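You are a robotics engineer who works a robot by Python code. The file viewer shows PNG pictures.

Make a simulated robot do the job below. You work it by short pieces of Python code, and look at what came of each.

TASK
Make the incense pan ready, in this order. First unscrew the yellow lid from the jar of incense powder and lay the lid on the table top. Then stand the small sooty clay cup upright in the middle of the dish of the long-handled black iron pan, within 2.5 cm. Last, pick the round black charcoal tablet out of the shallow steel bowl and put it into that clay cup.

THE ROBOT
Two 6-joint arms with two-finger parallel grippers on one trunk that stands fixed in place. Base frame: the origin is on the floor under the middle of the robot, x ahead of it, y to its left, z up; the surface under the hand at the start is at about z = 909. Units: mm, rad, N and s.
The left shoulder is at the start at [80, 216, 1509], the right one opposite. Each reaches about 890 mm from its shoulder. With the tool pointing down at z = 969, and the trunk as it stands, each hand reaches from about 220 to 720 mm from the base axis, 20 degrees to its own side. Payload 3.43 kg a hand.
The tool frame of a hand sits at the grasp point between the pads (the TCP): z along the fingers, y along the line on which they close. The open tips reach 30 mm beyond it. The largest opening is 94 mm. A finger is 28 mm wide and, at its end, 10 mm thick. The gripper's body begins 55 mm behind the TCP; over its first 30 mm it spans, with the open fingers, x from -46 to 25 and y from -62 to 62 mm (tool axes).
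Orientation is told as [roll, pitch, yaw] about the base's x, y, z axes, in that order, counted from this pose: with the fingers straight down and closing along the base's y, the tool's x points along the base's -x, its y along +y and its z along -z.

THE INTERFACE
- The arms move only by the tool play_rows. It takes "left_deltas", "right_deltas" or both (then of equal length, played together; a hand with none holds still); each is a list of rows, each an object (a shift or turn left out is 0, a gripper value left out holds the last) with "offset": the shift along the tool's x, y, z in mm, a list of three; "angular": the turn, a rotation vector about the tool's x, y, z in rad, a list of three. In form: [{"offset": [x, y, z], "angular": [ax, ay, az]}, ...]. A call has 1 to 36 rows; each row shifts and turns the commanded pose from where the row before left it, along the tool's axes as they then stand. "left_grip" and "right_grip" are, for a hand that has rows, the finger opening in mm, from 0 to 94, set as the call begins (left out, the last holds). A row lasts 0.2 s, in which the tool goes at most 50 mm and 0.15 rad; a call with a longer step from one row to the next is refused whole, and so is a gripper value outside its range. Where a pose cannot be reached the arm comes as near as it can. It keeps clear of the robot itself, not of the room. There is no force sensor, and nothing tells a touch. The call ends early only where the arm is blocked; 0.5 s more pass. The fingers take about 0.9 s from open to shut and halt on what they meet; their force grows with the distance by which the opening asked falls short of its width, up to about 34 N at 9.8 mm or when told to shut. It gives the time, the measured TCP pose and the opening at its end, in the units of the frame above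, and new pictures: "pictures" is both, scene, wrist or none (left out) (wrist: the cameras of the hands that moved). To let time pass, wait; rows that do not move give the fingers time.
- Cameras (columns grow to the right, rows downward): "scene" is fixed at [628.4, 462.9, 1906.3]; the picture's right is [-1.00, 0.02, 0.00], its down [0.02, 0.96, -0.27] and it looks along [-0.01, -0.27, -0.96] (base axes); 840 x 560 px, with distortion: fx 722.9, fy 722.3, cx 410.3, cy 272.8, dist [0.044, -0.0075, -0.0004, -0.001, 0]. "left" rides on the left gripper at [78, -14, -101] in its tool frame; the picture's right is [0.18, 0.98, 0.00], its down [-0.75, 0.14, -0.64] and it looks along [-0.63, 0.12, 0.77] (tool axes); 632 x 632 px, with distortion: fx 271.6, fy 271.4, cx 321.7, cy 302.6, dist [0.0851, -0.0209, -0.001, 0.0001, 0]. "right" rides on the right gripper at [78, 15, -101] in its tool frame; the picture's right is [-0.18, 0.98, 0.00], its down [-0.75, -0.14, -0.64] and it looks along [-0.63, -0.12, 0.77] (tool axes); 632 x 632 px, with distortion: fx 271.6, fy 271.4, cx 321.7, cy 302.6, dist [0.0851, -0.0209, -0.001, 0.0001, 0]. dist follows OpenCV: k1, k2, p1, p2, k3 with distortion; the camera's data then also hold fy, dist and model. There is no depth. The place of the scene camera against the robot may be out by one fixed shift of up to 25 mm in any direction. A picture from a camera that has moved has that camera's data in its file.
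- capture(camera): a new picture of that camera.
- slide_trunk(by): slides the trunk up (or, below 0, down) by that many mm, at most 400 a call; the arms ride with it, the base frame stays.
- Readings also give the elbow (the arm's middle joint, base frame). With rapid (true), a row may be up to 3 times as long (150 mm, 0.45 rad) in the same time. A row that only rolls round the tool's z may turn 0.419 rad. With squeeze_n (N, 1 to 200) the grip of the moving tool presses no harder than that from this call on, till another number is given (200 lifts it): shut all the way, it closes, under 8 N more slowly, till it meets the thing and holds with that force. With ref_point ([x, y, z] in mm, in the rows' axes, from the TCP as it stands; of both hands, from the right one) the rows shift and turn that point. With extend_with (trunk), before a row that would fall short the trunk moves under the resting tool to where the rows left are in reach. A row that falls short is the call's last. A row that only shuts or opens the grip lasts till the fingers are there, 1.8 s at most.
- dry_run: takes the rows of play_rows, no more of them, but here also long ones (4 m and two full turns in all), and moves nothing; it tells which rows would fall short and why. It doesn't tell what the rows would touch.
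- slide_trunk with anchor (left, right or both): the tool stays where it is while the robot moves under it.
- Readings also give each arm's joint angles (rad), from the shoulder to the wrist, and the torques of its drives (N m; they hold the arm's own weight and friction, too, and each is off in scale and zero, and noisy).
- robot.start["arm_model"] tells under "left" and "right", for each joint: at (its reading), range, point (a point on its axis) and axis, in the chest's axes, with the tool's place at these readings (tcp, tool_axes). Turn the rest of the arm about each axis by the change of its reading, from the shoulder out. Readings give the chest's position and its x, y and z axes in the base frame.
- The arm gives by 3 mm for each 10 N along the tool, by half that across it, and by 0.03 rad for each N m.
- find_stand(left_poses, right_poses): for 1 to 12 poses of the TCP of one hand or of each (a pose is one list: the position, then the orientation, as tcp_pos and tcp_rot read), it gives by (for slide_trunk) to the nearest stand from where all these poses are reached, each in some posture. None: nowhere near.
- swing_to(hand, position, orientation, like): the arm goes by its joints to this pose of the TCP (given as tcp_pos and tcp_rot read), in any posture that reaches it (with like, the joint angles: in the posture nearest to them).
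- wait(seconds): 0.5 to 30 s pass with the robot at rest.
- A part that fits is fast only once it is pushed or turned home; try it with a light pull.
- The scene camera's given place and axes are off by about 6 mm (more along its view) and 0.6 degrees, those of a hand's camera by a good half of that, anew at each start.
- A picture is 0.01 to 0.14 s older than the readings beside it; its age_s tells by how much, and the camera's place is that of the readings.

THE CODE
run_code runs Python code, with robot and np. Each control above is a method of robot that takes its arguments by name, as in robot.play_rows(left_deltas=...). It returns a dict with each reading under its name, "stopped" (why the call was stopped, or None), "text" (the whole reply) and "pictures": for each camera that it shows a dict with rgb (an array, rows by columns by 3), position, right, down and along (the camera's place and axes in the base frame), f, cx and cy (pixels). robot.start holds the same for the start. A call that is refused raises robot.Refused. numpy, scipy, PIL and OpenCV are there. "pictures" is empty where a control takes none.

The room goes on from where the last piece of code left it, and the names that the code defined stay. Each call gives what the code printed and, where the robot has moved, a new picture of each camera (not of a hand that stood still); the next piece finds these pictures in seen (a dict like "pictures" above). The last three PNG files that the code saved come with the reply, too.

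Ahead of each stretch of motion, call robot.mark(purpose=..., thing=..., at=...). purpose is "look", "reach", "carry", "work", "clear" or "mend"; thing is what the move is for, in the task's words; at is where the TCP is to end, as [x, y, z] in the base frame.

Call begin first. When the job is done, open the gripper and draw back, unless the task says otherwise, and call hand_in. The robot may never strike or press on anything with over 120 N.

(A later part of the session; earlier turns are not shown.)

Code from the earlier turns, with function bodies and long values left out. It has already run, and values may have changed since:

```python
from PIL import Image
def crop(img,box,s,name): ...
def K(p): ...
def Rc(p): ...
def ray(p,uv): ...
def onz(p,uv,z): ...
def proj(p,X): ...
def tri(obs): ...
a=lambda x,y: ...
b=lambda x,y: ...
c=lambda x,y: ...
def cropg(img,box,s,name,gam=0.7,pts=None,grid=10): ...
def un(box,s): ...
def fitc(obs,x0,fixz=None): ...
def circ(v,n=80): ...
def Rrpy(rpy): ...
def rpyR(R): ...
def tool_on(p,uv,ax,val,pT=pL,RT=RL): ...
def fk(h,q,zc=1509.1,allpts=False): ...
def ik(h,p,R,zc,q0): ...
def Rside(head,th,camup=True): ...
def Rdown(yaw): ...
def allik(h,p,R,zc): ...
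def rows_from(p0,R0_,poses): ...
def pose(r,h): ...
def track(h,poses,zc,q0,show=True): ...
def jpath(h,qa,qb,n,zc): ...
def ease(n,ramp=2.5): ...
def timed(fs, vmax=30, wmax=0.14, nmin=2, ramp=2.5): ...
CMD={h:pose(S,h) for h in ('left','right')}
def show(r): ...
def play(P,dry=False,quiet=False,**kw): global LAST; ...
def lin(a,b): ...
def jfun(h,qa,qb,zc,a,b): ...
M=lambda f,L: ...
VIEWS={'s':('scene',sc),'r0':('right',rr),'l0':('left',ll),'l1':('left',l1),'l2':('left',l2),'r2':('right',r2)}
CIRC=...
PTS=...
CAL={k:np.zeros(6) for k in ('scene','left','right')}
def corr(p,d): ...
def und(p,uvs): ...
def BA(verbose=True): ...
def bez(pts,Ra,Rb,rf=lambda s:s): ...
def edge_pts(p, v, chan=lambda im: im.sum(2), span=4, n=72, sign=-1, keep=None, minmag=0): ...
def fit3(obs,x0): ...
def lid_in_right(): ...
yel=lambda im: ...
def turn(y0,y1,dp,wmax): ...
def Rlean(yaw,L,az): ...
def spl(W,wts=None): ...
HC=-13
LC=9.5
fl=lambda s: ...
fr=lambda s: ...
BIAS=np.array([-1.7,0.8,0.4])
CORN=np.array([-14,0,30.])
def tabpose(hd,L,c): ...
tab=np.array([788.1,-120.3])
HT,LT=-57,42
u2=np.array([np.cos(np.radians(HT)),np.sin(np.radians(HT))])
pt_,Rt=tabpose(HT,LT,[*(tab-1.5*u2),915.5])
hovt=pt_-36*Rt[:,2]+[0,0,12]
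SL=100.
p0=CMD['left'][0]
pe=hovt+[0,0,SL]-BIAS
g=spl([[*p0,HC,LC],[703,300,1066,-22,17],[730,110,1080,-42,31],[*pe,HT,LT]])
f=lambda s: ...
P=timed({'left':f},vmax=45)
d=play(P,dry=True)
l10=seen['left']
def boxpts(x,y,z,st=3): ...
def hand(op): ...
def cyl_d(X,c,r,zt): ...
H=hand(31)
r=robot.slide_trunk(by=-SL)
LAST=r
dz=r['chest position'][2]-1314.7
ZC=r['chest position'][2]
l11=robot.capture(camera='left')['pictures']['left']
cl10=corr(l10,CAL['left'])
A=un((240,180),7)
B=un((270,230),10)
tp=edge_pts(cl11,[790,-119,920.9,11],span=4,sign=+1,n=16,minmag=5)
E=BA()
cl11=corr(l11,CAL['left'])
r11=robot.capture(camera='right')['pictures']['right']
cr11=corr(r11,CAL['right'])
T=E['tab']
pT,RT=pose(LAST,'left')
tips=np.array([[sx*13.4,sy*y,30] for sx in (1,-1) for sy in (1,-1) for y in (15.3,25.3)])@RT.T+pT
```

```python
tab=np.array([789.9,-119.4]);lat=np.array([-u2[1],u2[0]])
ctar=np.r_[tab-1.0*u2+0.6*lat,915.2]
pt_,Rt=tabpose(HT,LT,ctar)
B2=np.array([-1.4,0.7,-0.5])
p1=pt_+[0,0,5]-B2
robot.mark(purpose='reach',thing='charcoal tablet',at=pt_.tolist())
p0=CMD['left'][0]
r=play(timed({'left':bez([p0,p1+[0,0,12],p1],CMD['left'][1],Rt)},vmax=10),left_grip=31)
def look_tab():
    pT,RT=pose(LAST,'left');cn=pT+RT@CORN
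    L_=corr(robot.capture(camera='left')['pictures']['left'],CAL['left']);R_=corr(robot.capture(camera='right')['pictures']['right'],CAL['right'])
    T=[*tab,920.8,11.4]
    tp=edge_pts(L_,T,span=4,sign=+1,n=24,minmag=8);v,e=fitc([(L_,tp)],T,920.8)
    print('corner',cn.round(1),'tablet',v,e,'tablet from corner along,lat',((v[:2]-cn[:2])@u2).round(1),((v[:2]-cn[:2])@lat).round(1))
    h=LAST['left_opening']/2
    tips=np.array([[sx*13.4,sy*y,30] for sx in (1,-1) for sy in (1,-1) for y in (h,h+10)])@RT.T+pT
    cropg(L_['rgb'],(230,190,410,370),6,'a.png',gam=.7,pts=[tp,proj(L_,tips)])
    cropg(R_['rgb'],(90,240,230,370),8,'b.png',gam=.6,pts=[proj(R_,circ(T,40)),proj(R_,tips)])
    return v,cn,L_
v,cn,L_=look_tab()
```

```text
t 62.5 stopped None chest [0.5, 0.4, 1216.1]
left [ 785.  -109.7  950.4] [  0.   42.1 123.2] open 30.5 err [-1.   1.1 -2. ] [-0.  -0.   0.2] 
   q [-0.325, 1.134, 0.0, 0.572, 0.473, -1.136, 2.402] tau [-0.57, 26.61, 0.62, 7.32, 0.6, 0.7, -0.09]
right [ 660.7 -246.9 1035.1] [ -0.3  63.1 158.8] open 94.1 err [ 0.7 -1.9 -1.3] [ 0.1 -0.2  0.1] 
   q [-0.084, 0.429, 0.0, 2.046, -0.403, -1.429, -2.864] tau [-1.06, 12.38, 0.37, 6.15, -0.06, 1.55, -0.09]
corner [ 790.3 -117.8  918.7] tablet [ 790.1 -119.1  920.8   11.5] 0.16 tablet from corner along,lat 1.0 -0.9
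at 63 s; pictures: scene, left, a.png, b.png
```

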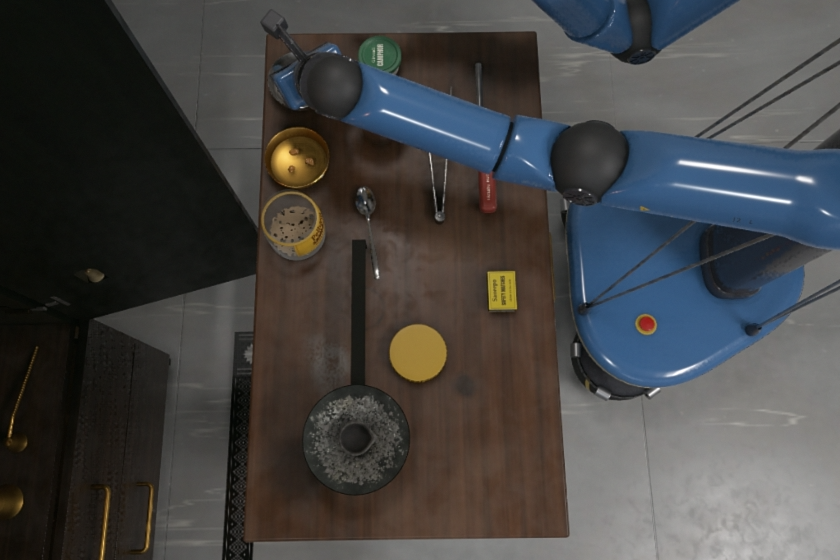

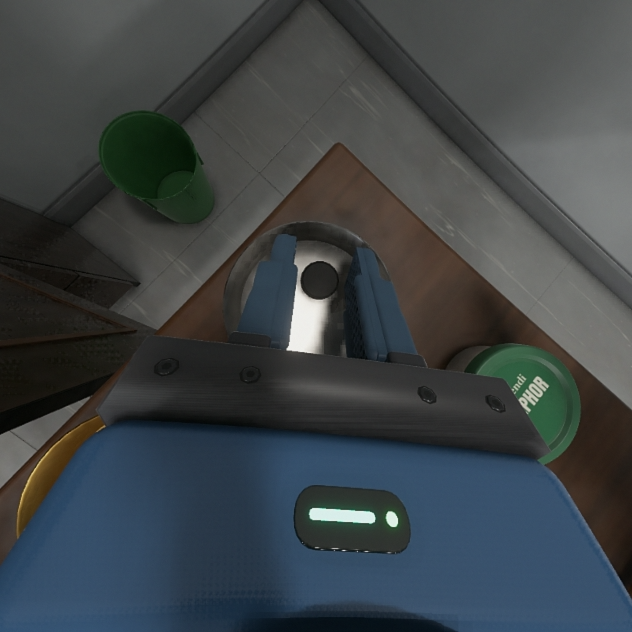

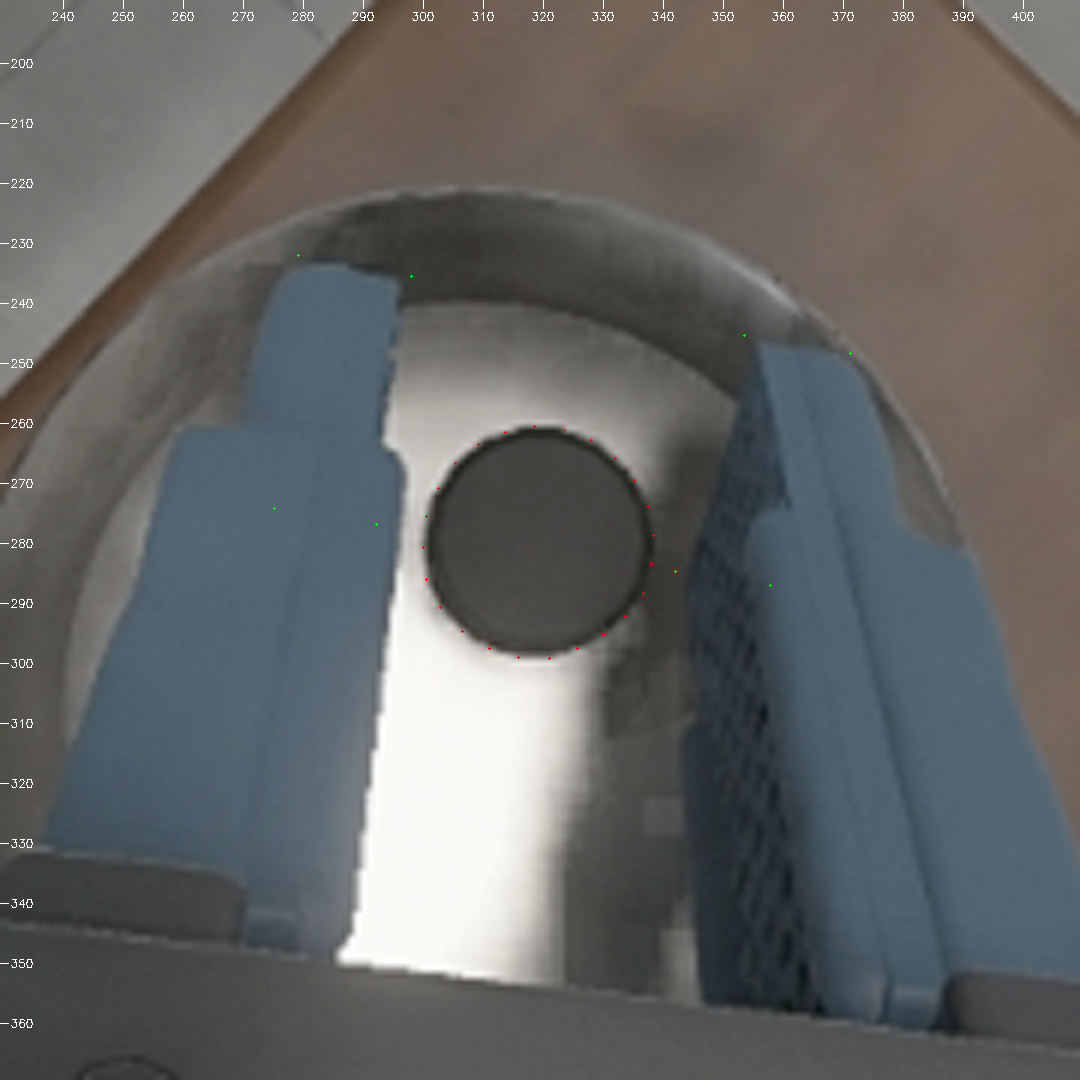

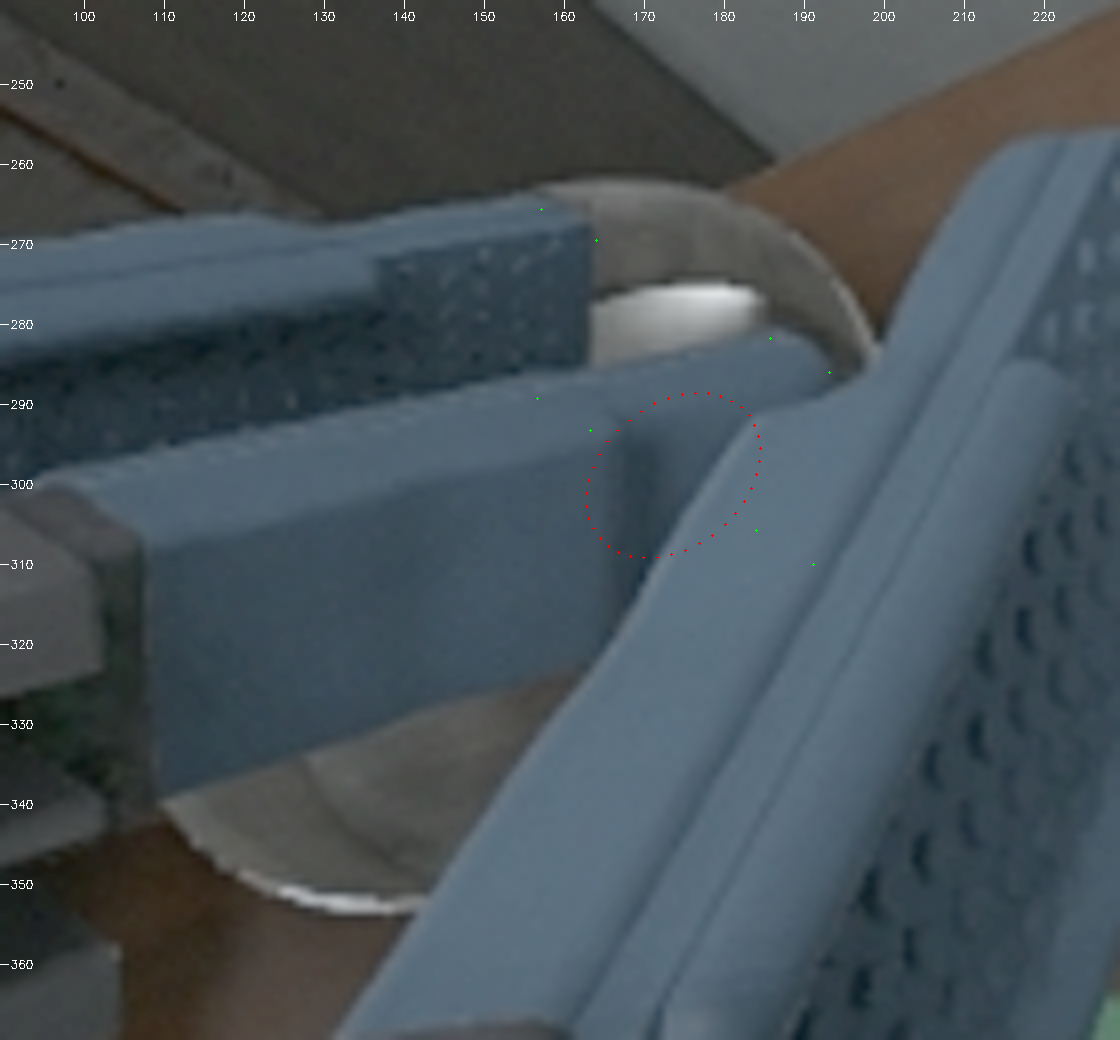

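```python
p1=CMD['left'][0]+[0,0,-4.2]
robot.mark(purpose='reach',thing='charcoal tablet',at=pt_.tolist())
r=play({'left':[(CMD['left'][0]+[0,0,-2.4],Rt),(p1,Rt)]},left_grip=31)
v,cn,L_=look_tab()
```

```text
t 63.1 stopped None chest [0.3, 0.5, 1216.1]
left [ 784.5 -111.5  947.3] [ -0.1  42.2 123.2] open 30.5 err [-1.5 -0.7 -0.9] [-0.2 -0.2  0.3] 
   q [-0.323, 1.133, 0.0, 0.569, 0.476, -1.129, 2.396] tau [-0.29, 24.46, -0.04, 6.91, 0.56, 0.38, 0.01]
right [ 660.5 -246.8 1035.2] [ -0.3  63.1 158.8] open 94.1 err [ 0.5 -1.8 -1.2] [ 0.1 -0.2  0.1] 
   q [-0.084, 0.429, 0.0, 2.046, -0.403, -1.429, -2.864] tau [-1.58, 12.89, 0.44, 6.23, -0.09, 1.56, -0.12]
corner [ 789.9 -119.7  915.7] tablet [ 789.3 -118.8  920.8   11.4] 0.17 tablet from corner along,lat -1.1 -0.0
at 63 s; pictures: scene, left, a.png, b.png
```

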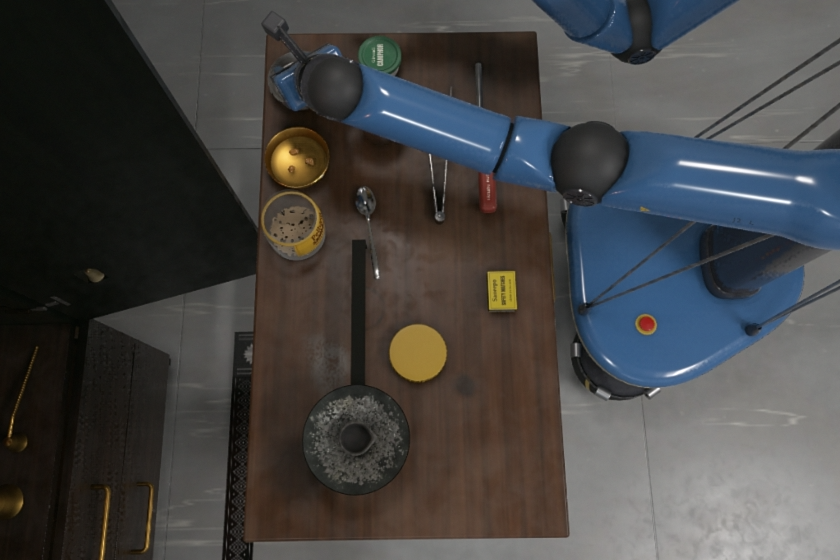

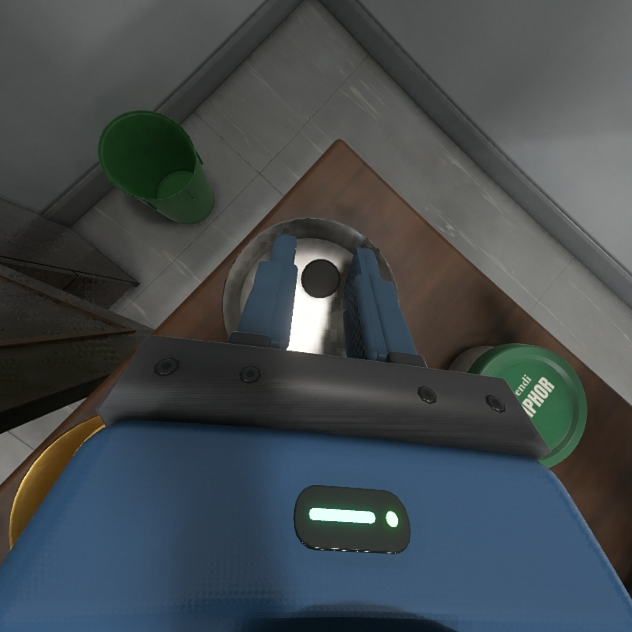

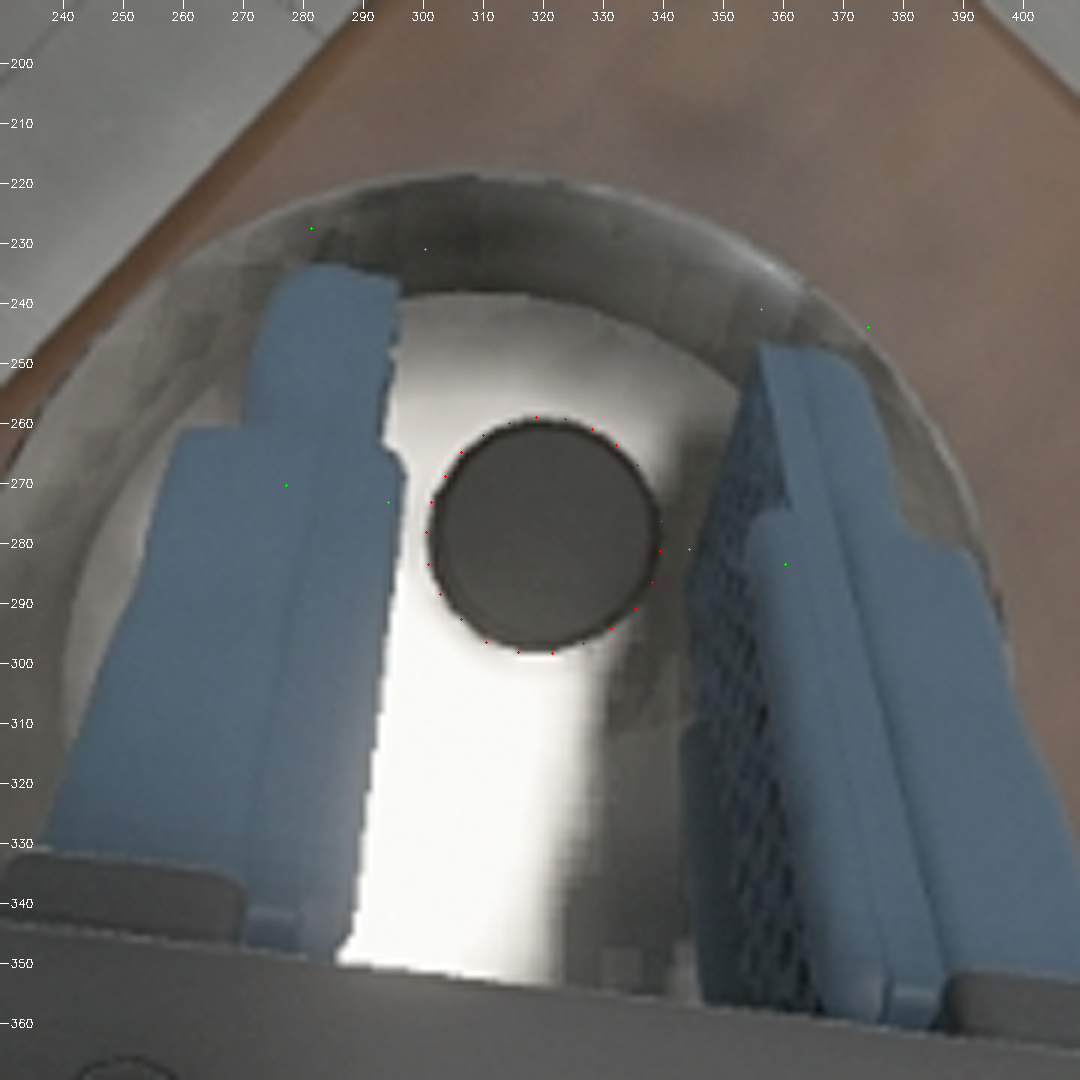

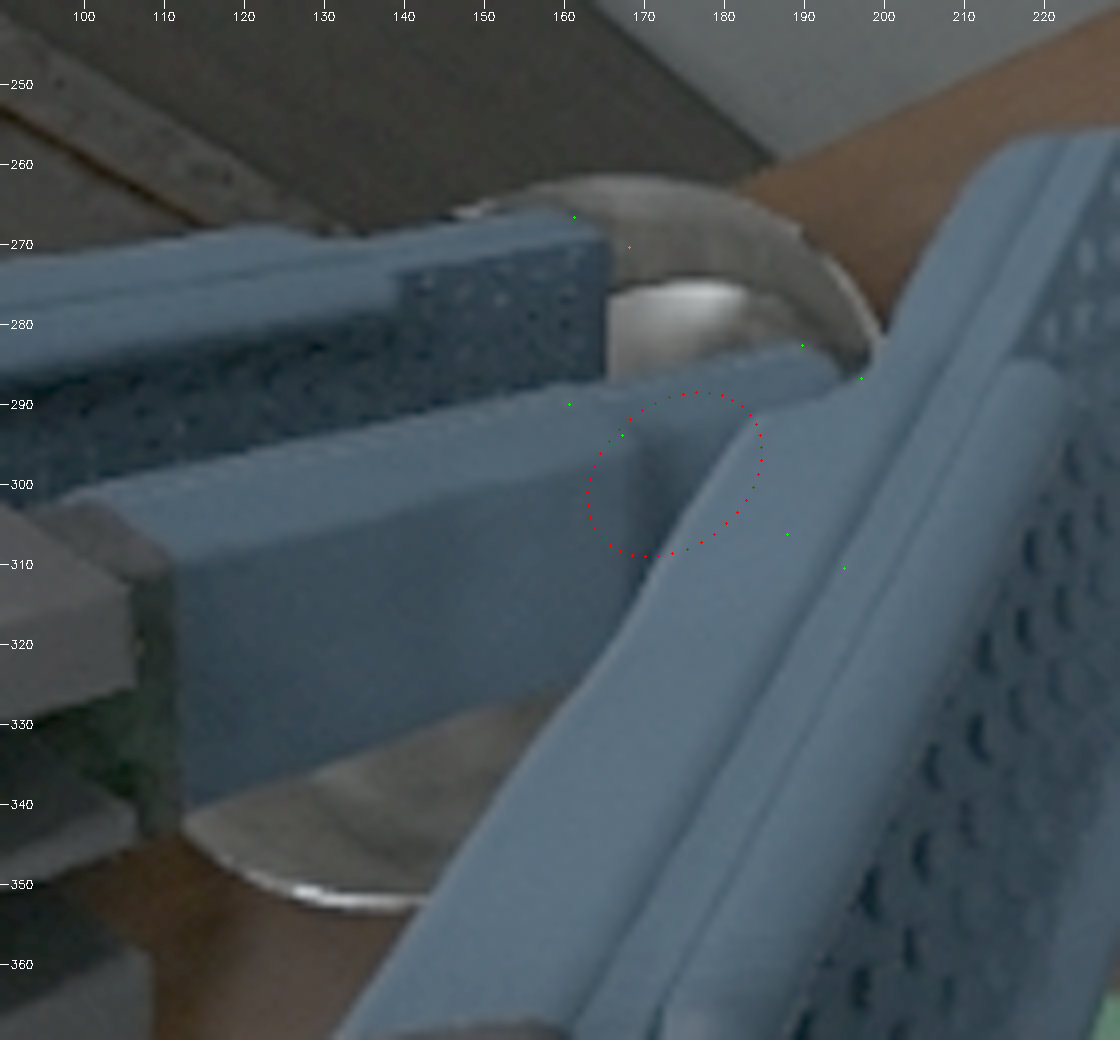

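```python
robot.mark(purpose='reach',thing='charcoal tablet',at=pt_.tolist())
r=play({'left':[CMD['left']]},left_grip=0,squeeze_n=12)
T0=robot.capture(camera='left')['pictures']['left'];TABGRIP=pose(r,'left')
if 18.5<r['left_opening']<24.5:
    p0=CMD['left'][0];p1=p0+np.r_[-8*u2,28]
    robot.mark(purpose='carry',thing='charcoal tablet',at=p1.tolist())
    r=play(timed({'left':bez([p0,p0+[0,0,14],p1],Rt,Rt)},vmax=9),left_grip=0)
T1=robot.capture(camera='left')['pictures']['left']
Image.fromarray(np.hstack([cropg(x['rgb'],(265,215,385,335),5,None,gam=.6) for x in (T0,T1)])).save('a.png')
R1=robot.capture(camera='right')['pictures']['right'];cropg(R1['rgb'],(70,240,230,370),8,'b.png',gam=.6)
```

```text
t 64.8 stopped None chest [0.5, 0.3, 1216.1]
left [ 785.8 -110.4  948.1] [ -0.1  42.1 123.4] open 21.0 err [-0.2  0.4 -0.1] [-0.1 -0.1  0.4] 
   q [-0.323, 1.136, 0.0, 0.559, 0.478, -1.126, 2.395] tau [-0.32, 25.81, 0.29, 6.92, 0.58, 0.57, -0.05]
right [ 660.7 -246.9 1035. ] [ -0.3  63.1 158.8] open 94.1 err [ 0.7 -1.9 -1.4] [ 0.1 -0.2  0.1] 
   q [-0.084, 0.429, 0.0, 2.046, -0.403, -1.429, -2.864] tau [-1.06, 11.94, 0.12, 6.23, -0.13, 1.5, -0.17]
t 66.1 stopped None chest [0.5, 0.4, 1216.1]
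left [ 781.  -102.5  975.1] [ -0.1  42.1 123.4] open 21.0 err [-0.6  1.6 -1.1] [-0.1 -0.1  0.4] 
   q [-0.316, 1.107, 0.0, 0.71, 0.459, -1.236, 2.445] tau [-0.75, 25.87, 0.46, 7.13, 0.66, 0.7, 0.01]
right [ 660.7 -246.9 1035. ] [ -0.3  63.1 158.8] open 94.1 err [ 0.7 -1.9 -1.4] [ 0.1 -0.2  0.1] 
   q [-0.084, 0.429, 0.0, 2.046, -0.403, -1.429, -2.864] tau [-1.03, 12.39, 0.58, 6.55, -0.12, 1.54, -0.02]
at 66 s; pictures: scene, left, a.png, b.png
```

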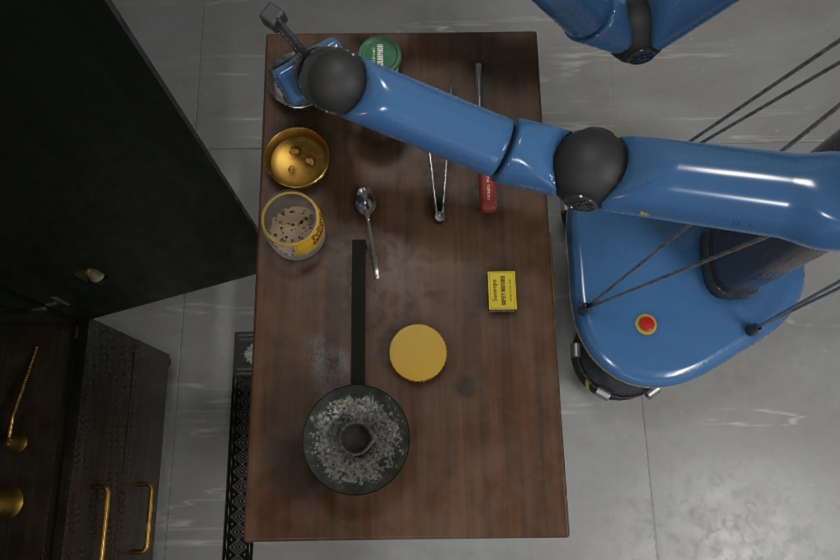

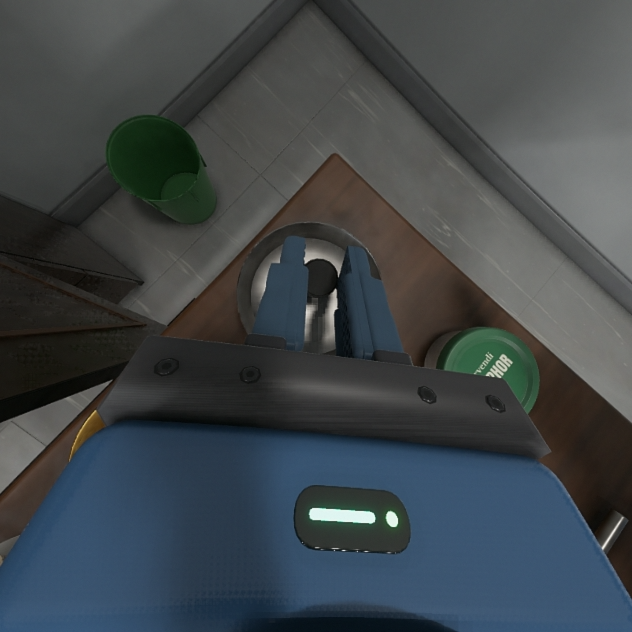

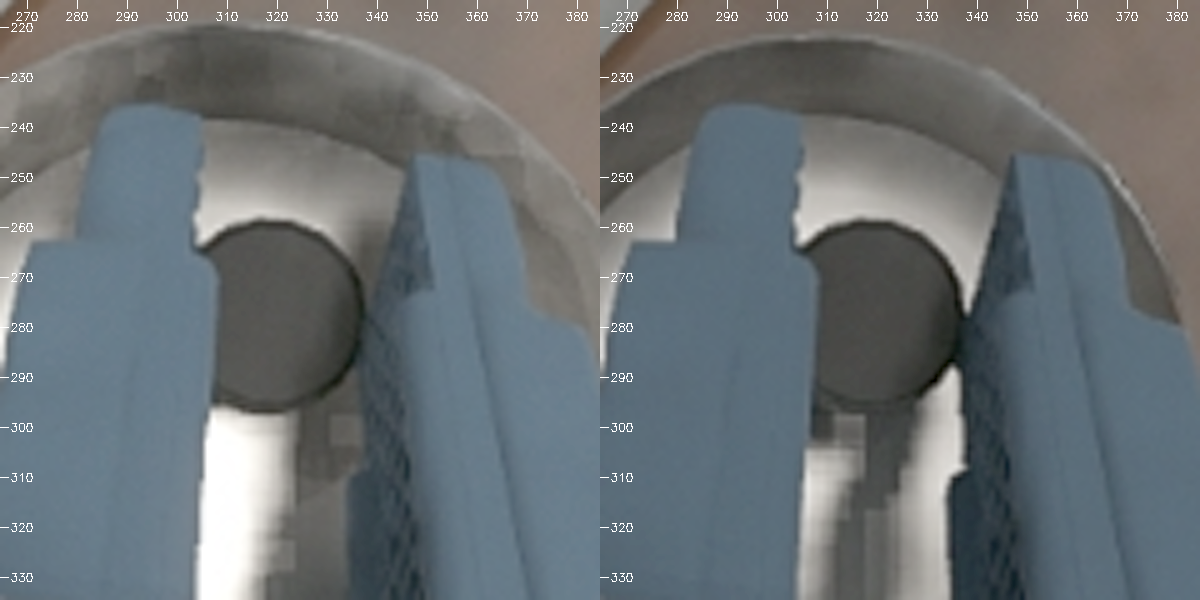

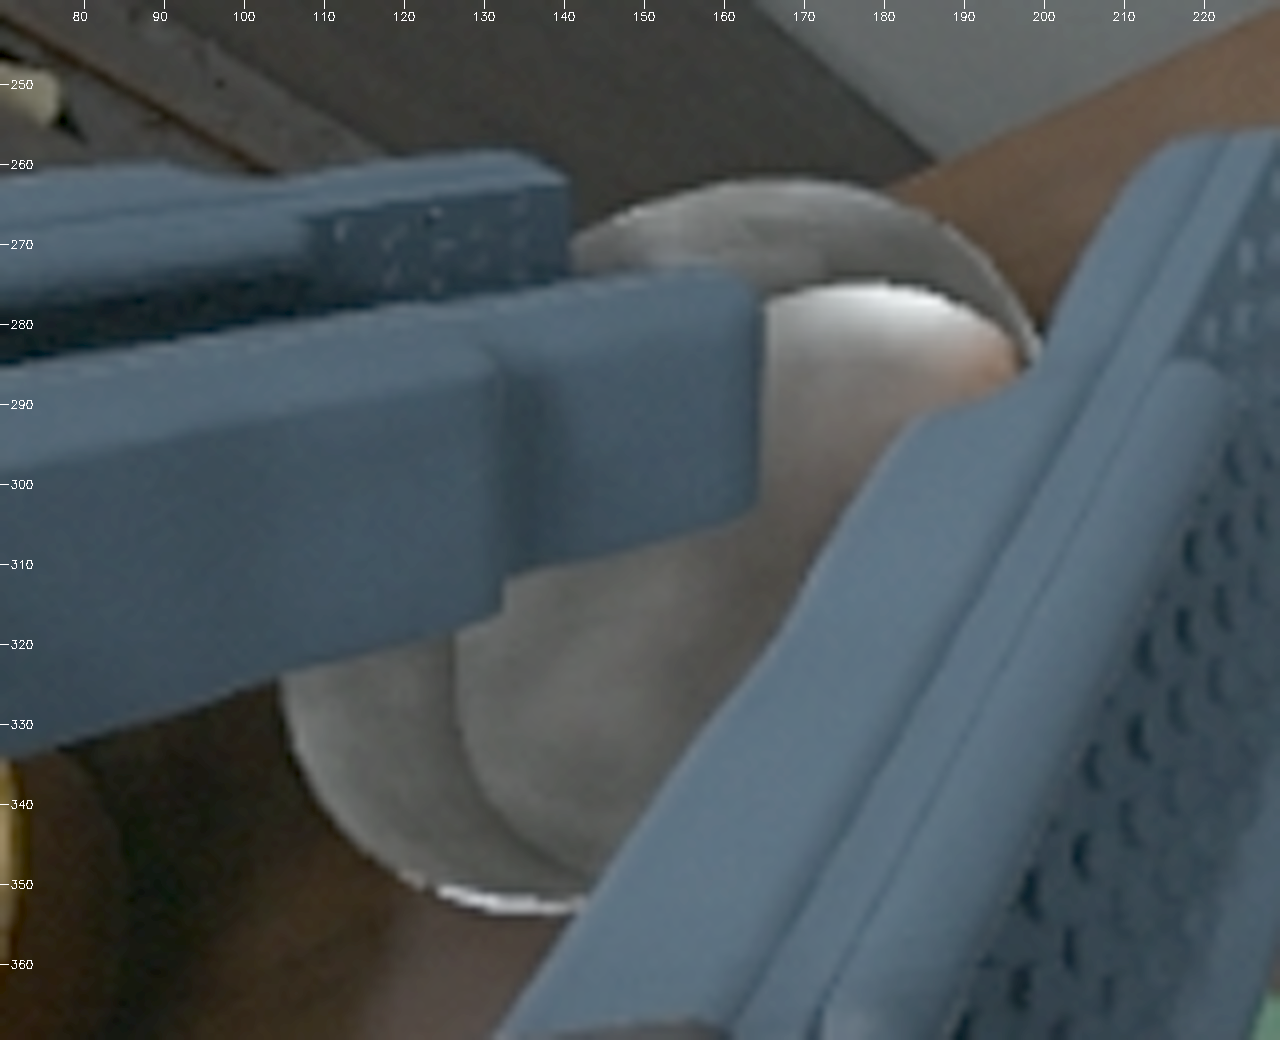

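```python
c0=CMD['left'][0]+Rt@CORN
cupxy=np.array([693.0,419.8]);HE=-25
ue=np.array([np.cos(np.radians(HE)),np.sin(np.radians(HE))])
B3=np.array([-1.4,0.8,-0.6])
ce=np.r_[cupxy-0.7*ue,981.]-B3
g=spl([[*c0,HT],[768,-65,995,-55],[738,40,1022,-48],[718,170,1022,-40],[701,330,1012,-30],[695,402,998,-26],[*ce,HE]],[1.3,1,1,1,1.1,1.6])
f=lambda s:tabpose(g(s)[3],LT,g(s)[:3])
P=timed({'left':f},vmax=38,ramp=3)
Q=np.array(track('left',P['left'],ZC,LAST['left_joint angles']))
H=hand(21);mins=[]
for s in np.linspace(0,1,40):
    p,R=f(s);X=H@R.T+p;mins.append([cyl_d(X,E['tumb'],38,996),cyl_d(X,(783,130),42,995),cyl_d(X,E['pan'],68,967)])
print(np.min(mins,0).round(1))
if np.min(mins)>9 and Q[:,5].min()>-1.99 and np.abs(Q[:,6]).max()<2.95:
    robot.mark(purpose='carry',thing='charcoal tablet',at=f(1)[0].tolist())
    r=play(P,left_grip=0)
    l12=robot.capture(camera='left')['pictures']['left'];cl12=corr(l12,CAL['left'])
    cropg(l12['rgb'],(255,215,385,335),8,'a.png',gam=.55,pts=[proj(cl12,circ([*cupxy,966.5,21.5])),proj(cl12,circ([*cupxy,966.5,18.3]))])
```

```text
left [ 780. -101.  982.] [-0.31  1.11  0.    0.72  0.46 -1.26  2.45] 0.0 elb [ 404.  111. 1088.]
left [775. -91. 998.] [-0.3   1.08  0.    0.83  0.45 -1.33  2.48] 0.0 elb [ 402.  116. 1079.]
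left [ 768.  -73. 1016.] [-0.28  1.05  0.    0.96  0.45 -1.42  2.51] 0.0 elb [ 400.  124. 1068.]
left [ 760.  -51. 1029.] [-0.25  1.01  0.    1.08  0.45 -1.5   2.54] 0.0 elb [ 397.  134. 1056.]
left [ 751.  -22. 1041.] [-0.22  0.97  0.    1.21  0.45 -1.58  2.58] 0.0 elb [ 393.  147. 1043.]
left [ 740.   12. 1050.] [-0.17  0.93  0.    1.33  0.45 -1.65  2.61] 0.0 elb [ 388.  163. 1029.]
left [ 732.   47. 1054.] [-0.12  0.89  0.    1.42  0.46 -1.7   2.63] 0.0 elb [ 383.  179. 1018.]
left [ 725.   80. 1054.] [-0.07  0.86  0.    1.49  0.47 -1.74  2.64] 0.0 elb [ 379.  195. 1009.]
left [ 719.  114. 1054.] [-0.01  0.84  0.    1.54  0.49 -1.77  2.64] 0.0 elb [ 374.  212. 1002.]
left [ 714.  148. 1054.] [ 0.04  0.82  0.    1.58  0.5  -1.8   2.64] 0.0 elb [370. 229. 997.]
left [ 710.  182. 1054.] [ 0.1   0.81  0.    1.6   0.51 -1.82  2.63] 0.0 elb [367. 245. 994.]
left [ 705.  217. 1053.] [ 0.16  0.8   0.    1.62  0.53 -1.83  2.62] 0.0 elb [362. 262. 991.]
left [ 701.  251. 1051.] [ 0.22  0.8   0.    1.62  0.54 -1.84  2.61] 0.0 elb [358. 278. 989.]
left [ 698.  286. 1048.] [ 0.28  0.79  0.    1.62  0.55 -1.84  2.59] 0.0 elb [353. 294. 989.]
left [ 694.  319. 1045.] [ 0.34  0.79  0.    1.6   0.56 -1.83  2.57] 0.0 elb [348. 310. 989.]
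left [ 691.  352. 1042.] [ 0.39  0.8   0.    1.58  0.57 -1.82  2.55] 0.0 elb [344. 325. 990.]
left [ 688.  385. 1036.] [ 0.45  0.8   0.    1.54  0.58 -1.81  2.52] 0.0 elb [339. 339. 992.]
left [ 686.  409. 1028.] [ 0.48  0.81  0.    1.51  0.58 -1.79  2.49] 0.0 elb [334. 349. 992.]
left [ 685.  420. 1018.] [ 0.5   0.8   0.    1.49  0.58 -1.76  2.47] 0.0 elb [330. 352. 989.]
left [ 685.  423. 1013.] [ 0.5   0.79  0.    1.48  0.58 -1.75  2.47] 0.0 elb [328. 353. 988.]
[21.1 27.  14.6]
t 70.6 stopped None chest [0.4, 0.5, 1216.1]
left [ 684.1  424.8 1011.6] [  0.2  41.8 155. ] open 21.0 err [-0.9  1.4 -1.7] [-0.1  0.2 -0.2] 
   q [0.508, 0.791, 0.0, 1.487, 0.585, -1.759, 2.466] tau [-1.02, 20.72, 0.31, 6.33, 0.56, 0.58, 0.05]
right [ 660.7 -246.8 1035.1] [ -0.3  63.1 158.8] open 94.1 err [ 0.7 -1.8 -1.3] [ 0.1 -0.2  0.1] 
   q [-0.084, 0.429, 0.0, 2.046, -0.403, -1.429, -2.864] tau [-1.61, 12.69, 0.62, 6.32, -0.06, 1.51, -0.08]
at 71 s; pictures: scene, left, a.png
```

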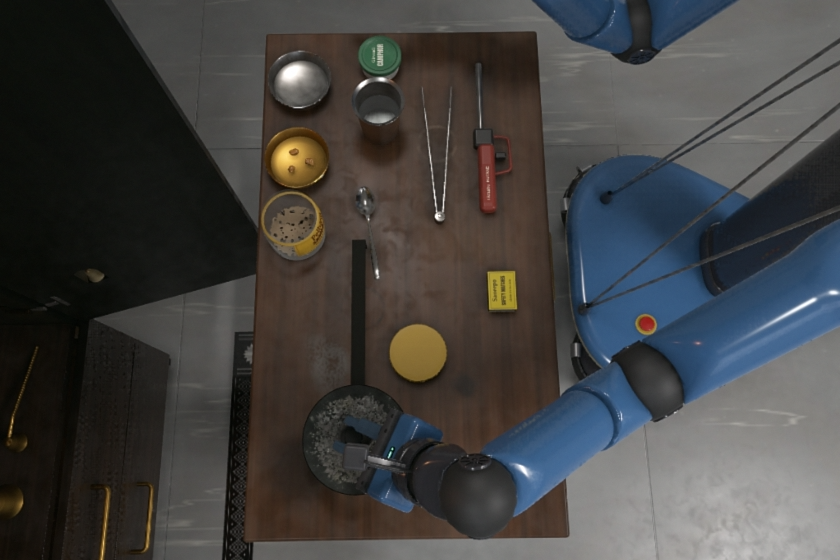

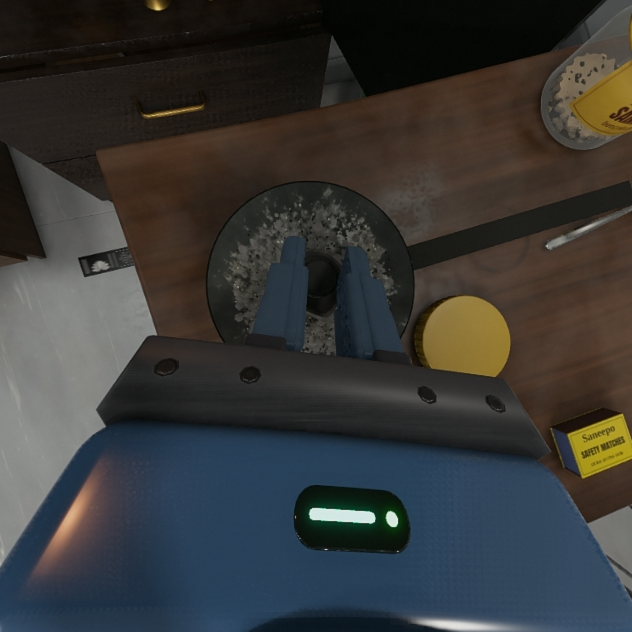

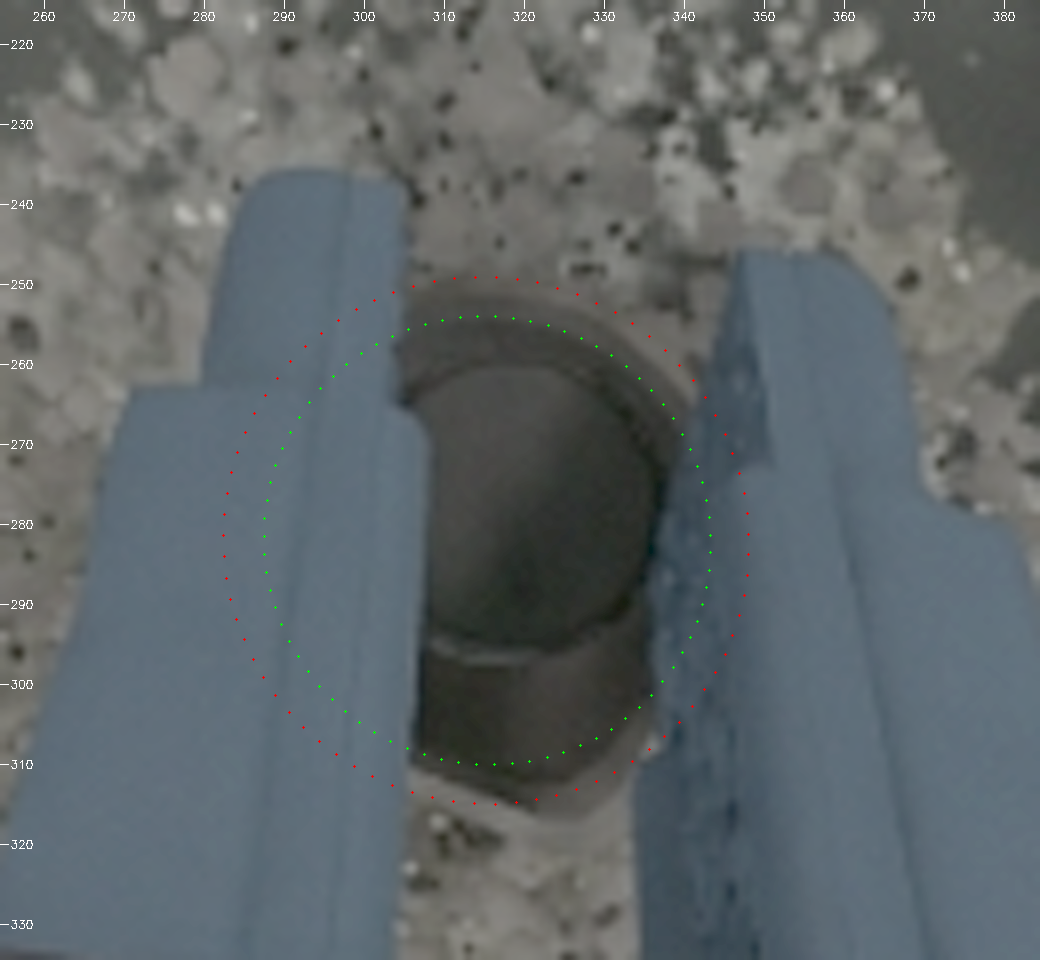

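```python
pT,RT=pose(LAST,'left');cn=pT+RT@CORN
tc=onz(cl12,(318.3,277.8),cn[2]+4.5);print('corner',cn.round(1),'tablet',tc.round(1))
cupm=cupxy+np.array([-0.4,0.0])
d=np.r_[cupm-tc[:2],968.3-cn[2]];print(d.round(1))
p0,Re=CMD['left'];p1=p0+d
robot.mark(purpose='carry',thing='charcoal tablet',at=p1.tolist())
r=play(timed({'left':lin((p0,Re),(p1,Re))},vmax=4.5),left_grip=0)
l13=robot.capture(camera='left')['pictures']['left'];cl13=corr(l13,CAL['left'])
pT,RT=pose(LAST,'left');cn=pT+RT@CORN;print('corner',cn.round(1),'tablet',onz(cl13,(318.3,277.8),cn[2]+4.5).round(1))
cropg(l13['rgb'],(255,215,385,335),8,'a.png',gam=.55,pts=[proj(cl13,circ([*cupxy,966.5,21.5])),proj(cl13,circ([*cupxy,966.5,18.3]))])
```

```text
corner [692.7 420.6 979.9] tablet [693.7 420.1 984.4]
[ -1.1  -0.3 -11.6]
t 71.5 stopped None chest [0.4, 0.5, 1216.1]
left [682.  423.7 999.7] [  0.2  41.8 155. ] open 21.0 err [-1.9  0.6 -2. ] [-0.1  0.2 -0.2] 
   q [0.508, 0.768, 0.0, 1.489, 0.583, -1.742, 2.454] tau [0.11, 21.6, 0.83, 6.0, 0.6, 0.85, -0.08]
right [ 660.6 -246.8 1035.1] [ -0.3  63.1 158.8] open 94.1 err [ 0.6 -1.8 -1.3] [ 0.1 -0.2  0.1] 
   q [-0.084, 0.429, 0.0, 2.046, -0.403, -1.429, -2.864] tau [-1.13, 12.07, 0.33, 6.24, -0.09, 1.54, -0.07]
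corner [690.6 419.5 968. ] tablet [692.  419.5 972.5]
at 72 s; pictures: scene, left, a.png
```

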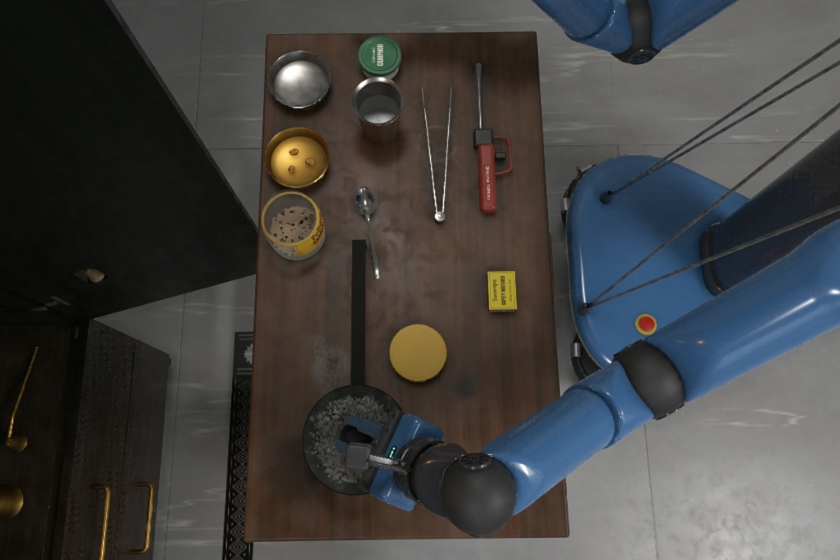

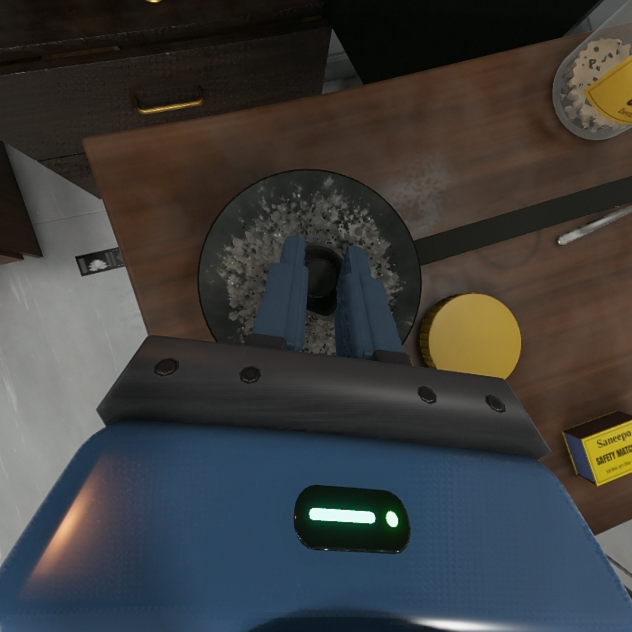

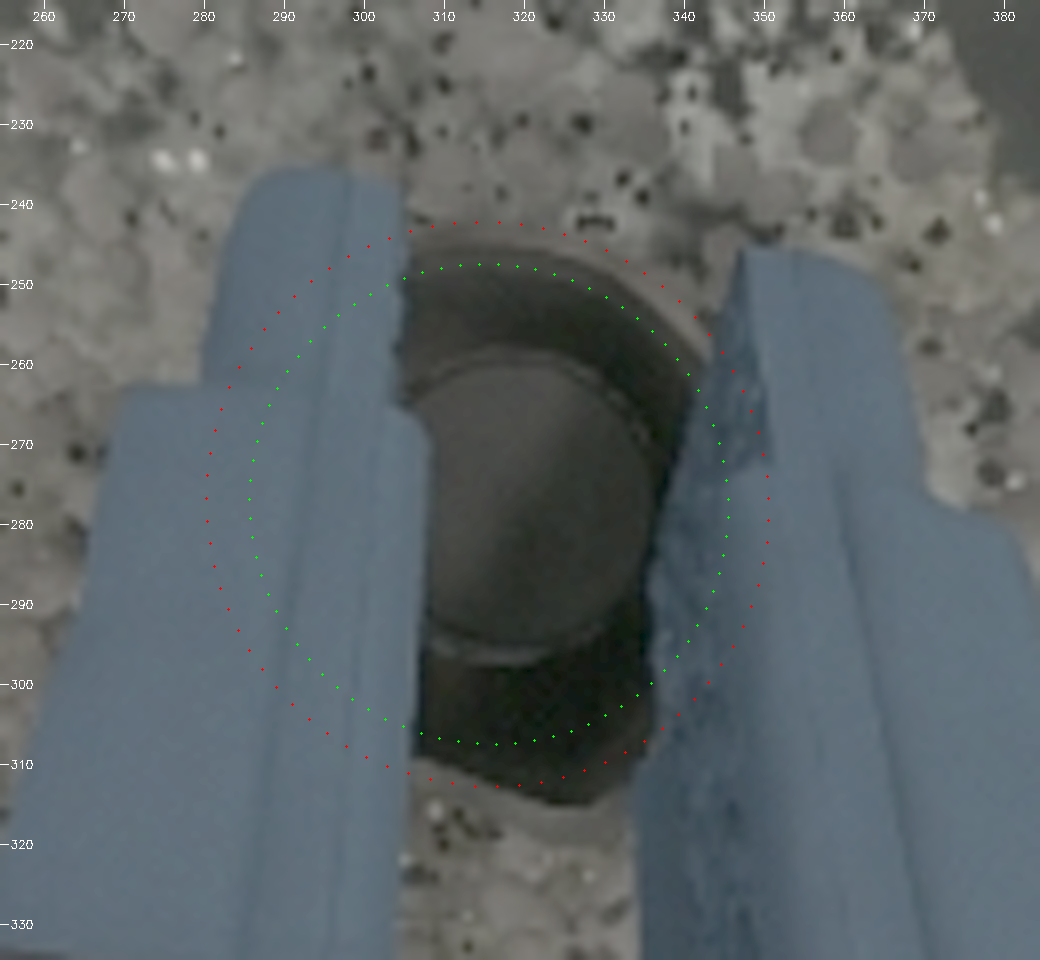

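```python
robot.mark(purpose='clear',thing='charcoal tablet',at=CMD['left'][0].tolist())
r=play({'left':[CMD['left']]},left_grip=32)
l14=robot.capture(camera='left')['pictures']['left'];cl14=corr(l14,CAL['left'])
cropg(l14['rgb'],(255,215,385,335),8,'a.png',gam=.45,pts=[proj(cl14,circ([*cupxy,966.5,21.5]))])
```

```text
t 72.3 stopped None chest [0.4, 0.5, 1216.1]
left [682.2 423.8 999.3] [  0.2  41.8 155. ] open 32.1 err [-1.7  0.7 -2.4] [-0.1  0.2 -0.2] 
   q [0.508, 0.768, 0.0, 1.487, 0.583, -1.74, 2.454] tau [-0.67, 20.94, 0.56, 6.0, 0.61, 0.65, -0.07]
right [ 660.7 -246.8 1035. ] [ -0.3  63.1 158.8] open 94.1 err [ 0.7 -1.8 -1.4] [ 0.1 -0.2  0.1] 
   q [-0.084, 0.429, 0.0, 2.046, -0.403, -1.429, -2.864] tau [-1.37, 11.92, 0.92, 6.06, -0.15, 1.53, -0.12]
at 72 s; pictures: scene, left, a.png
```

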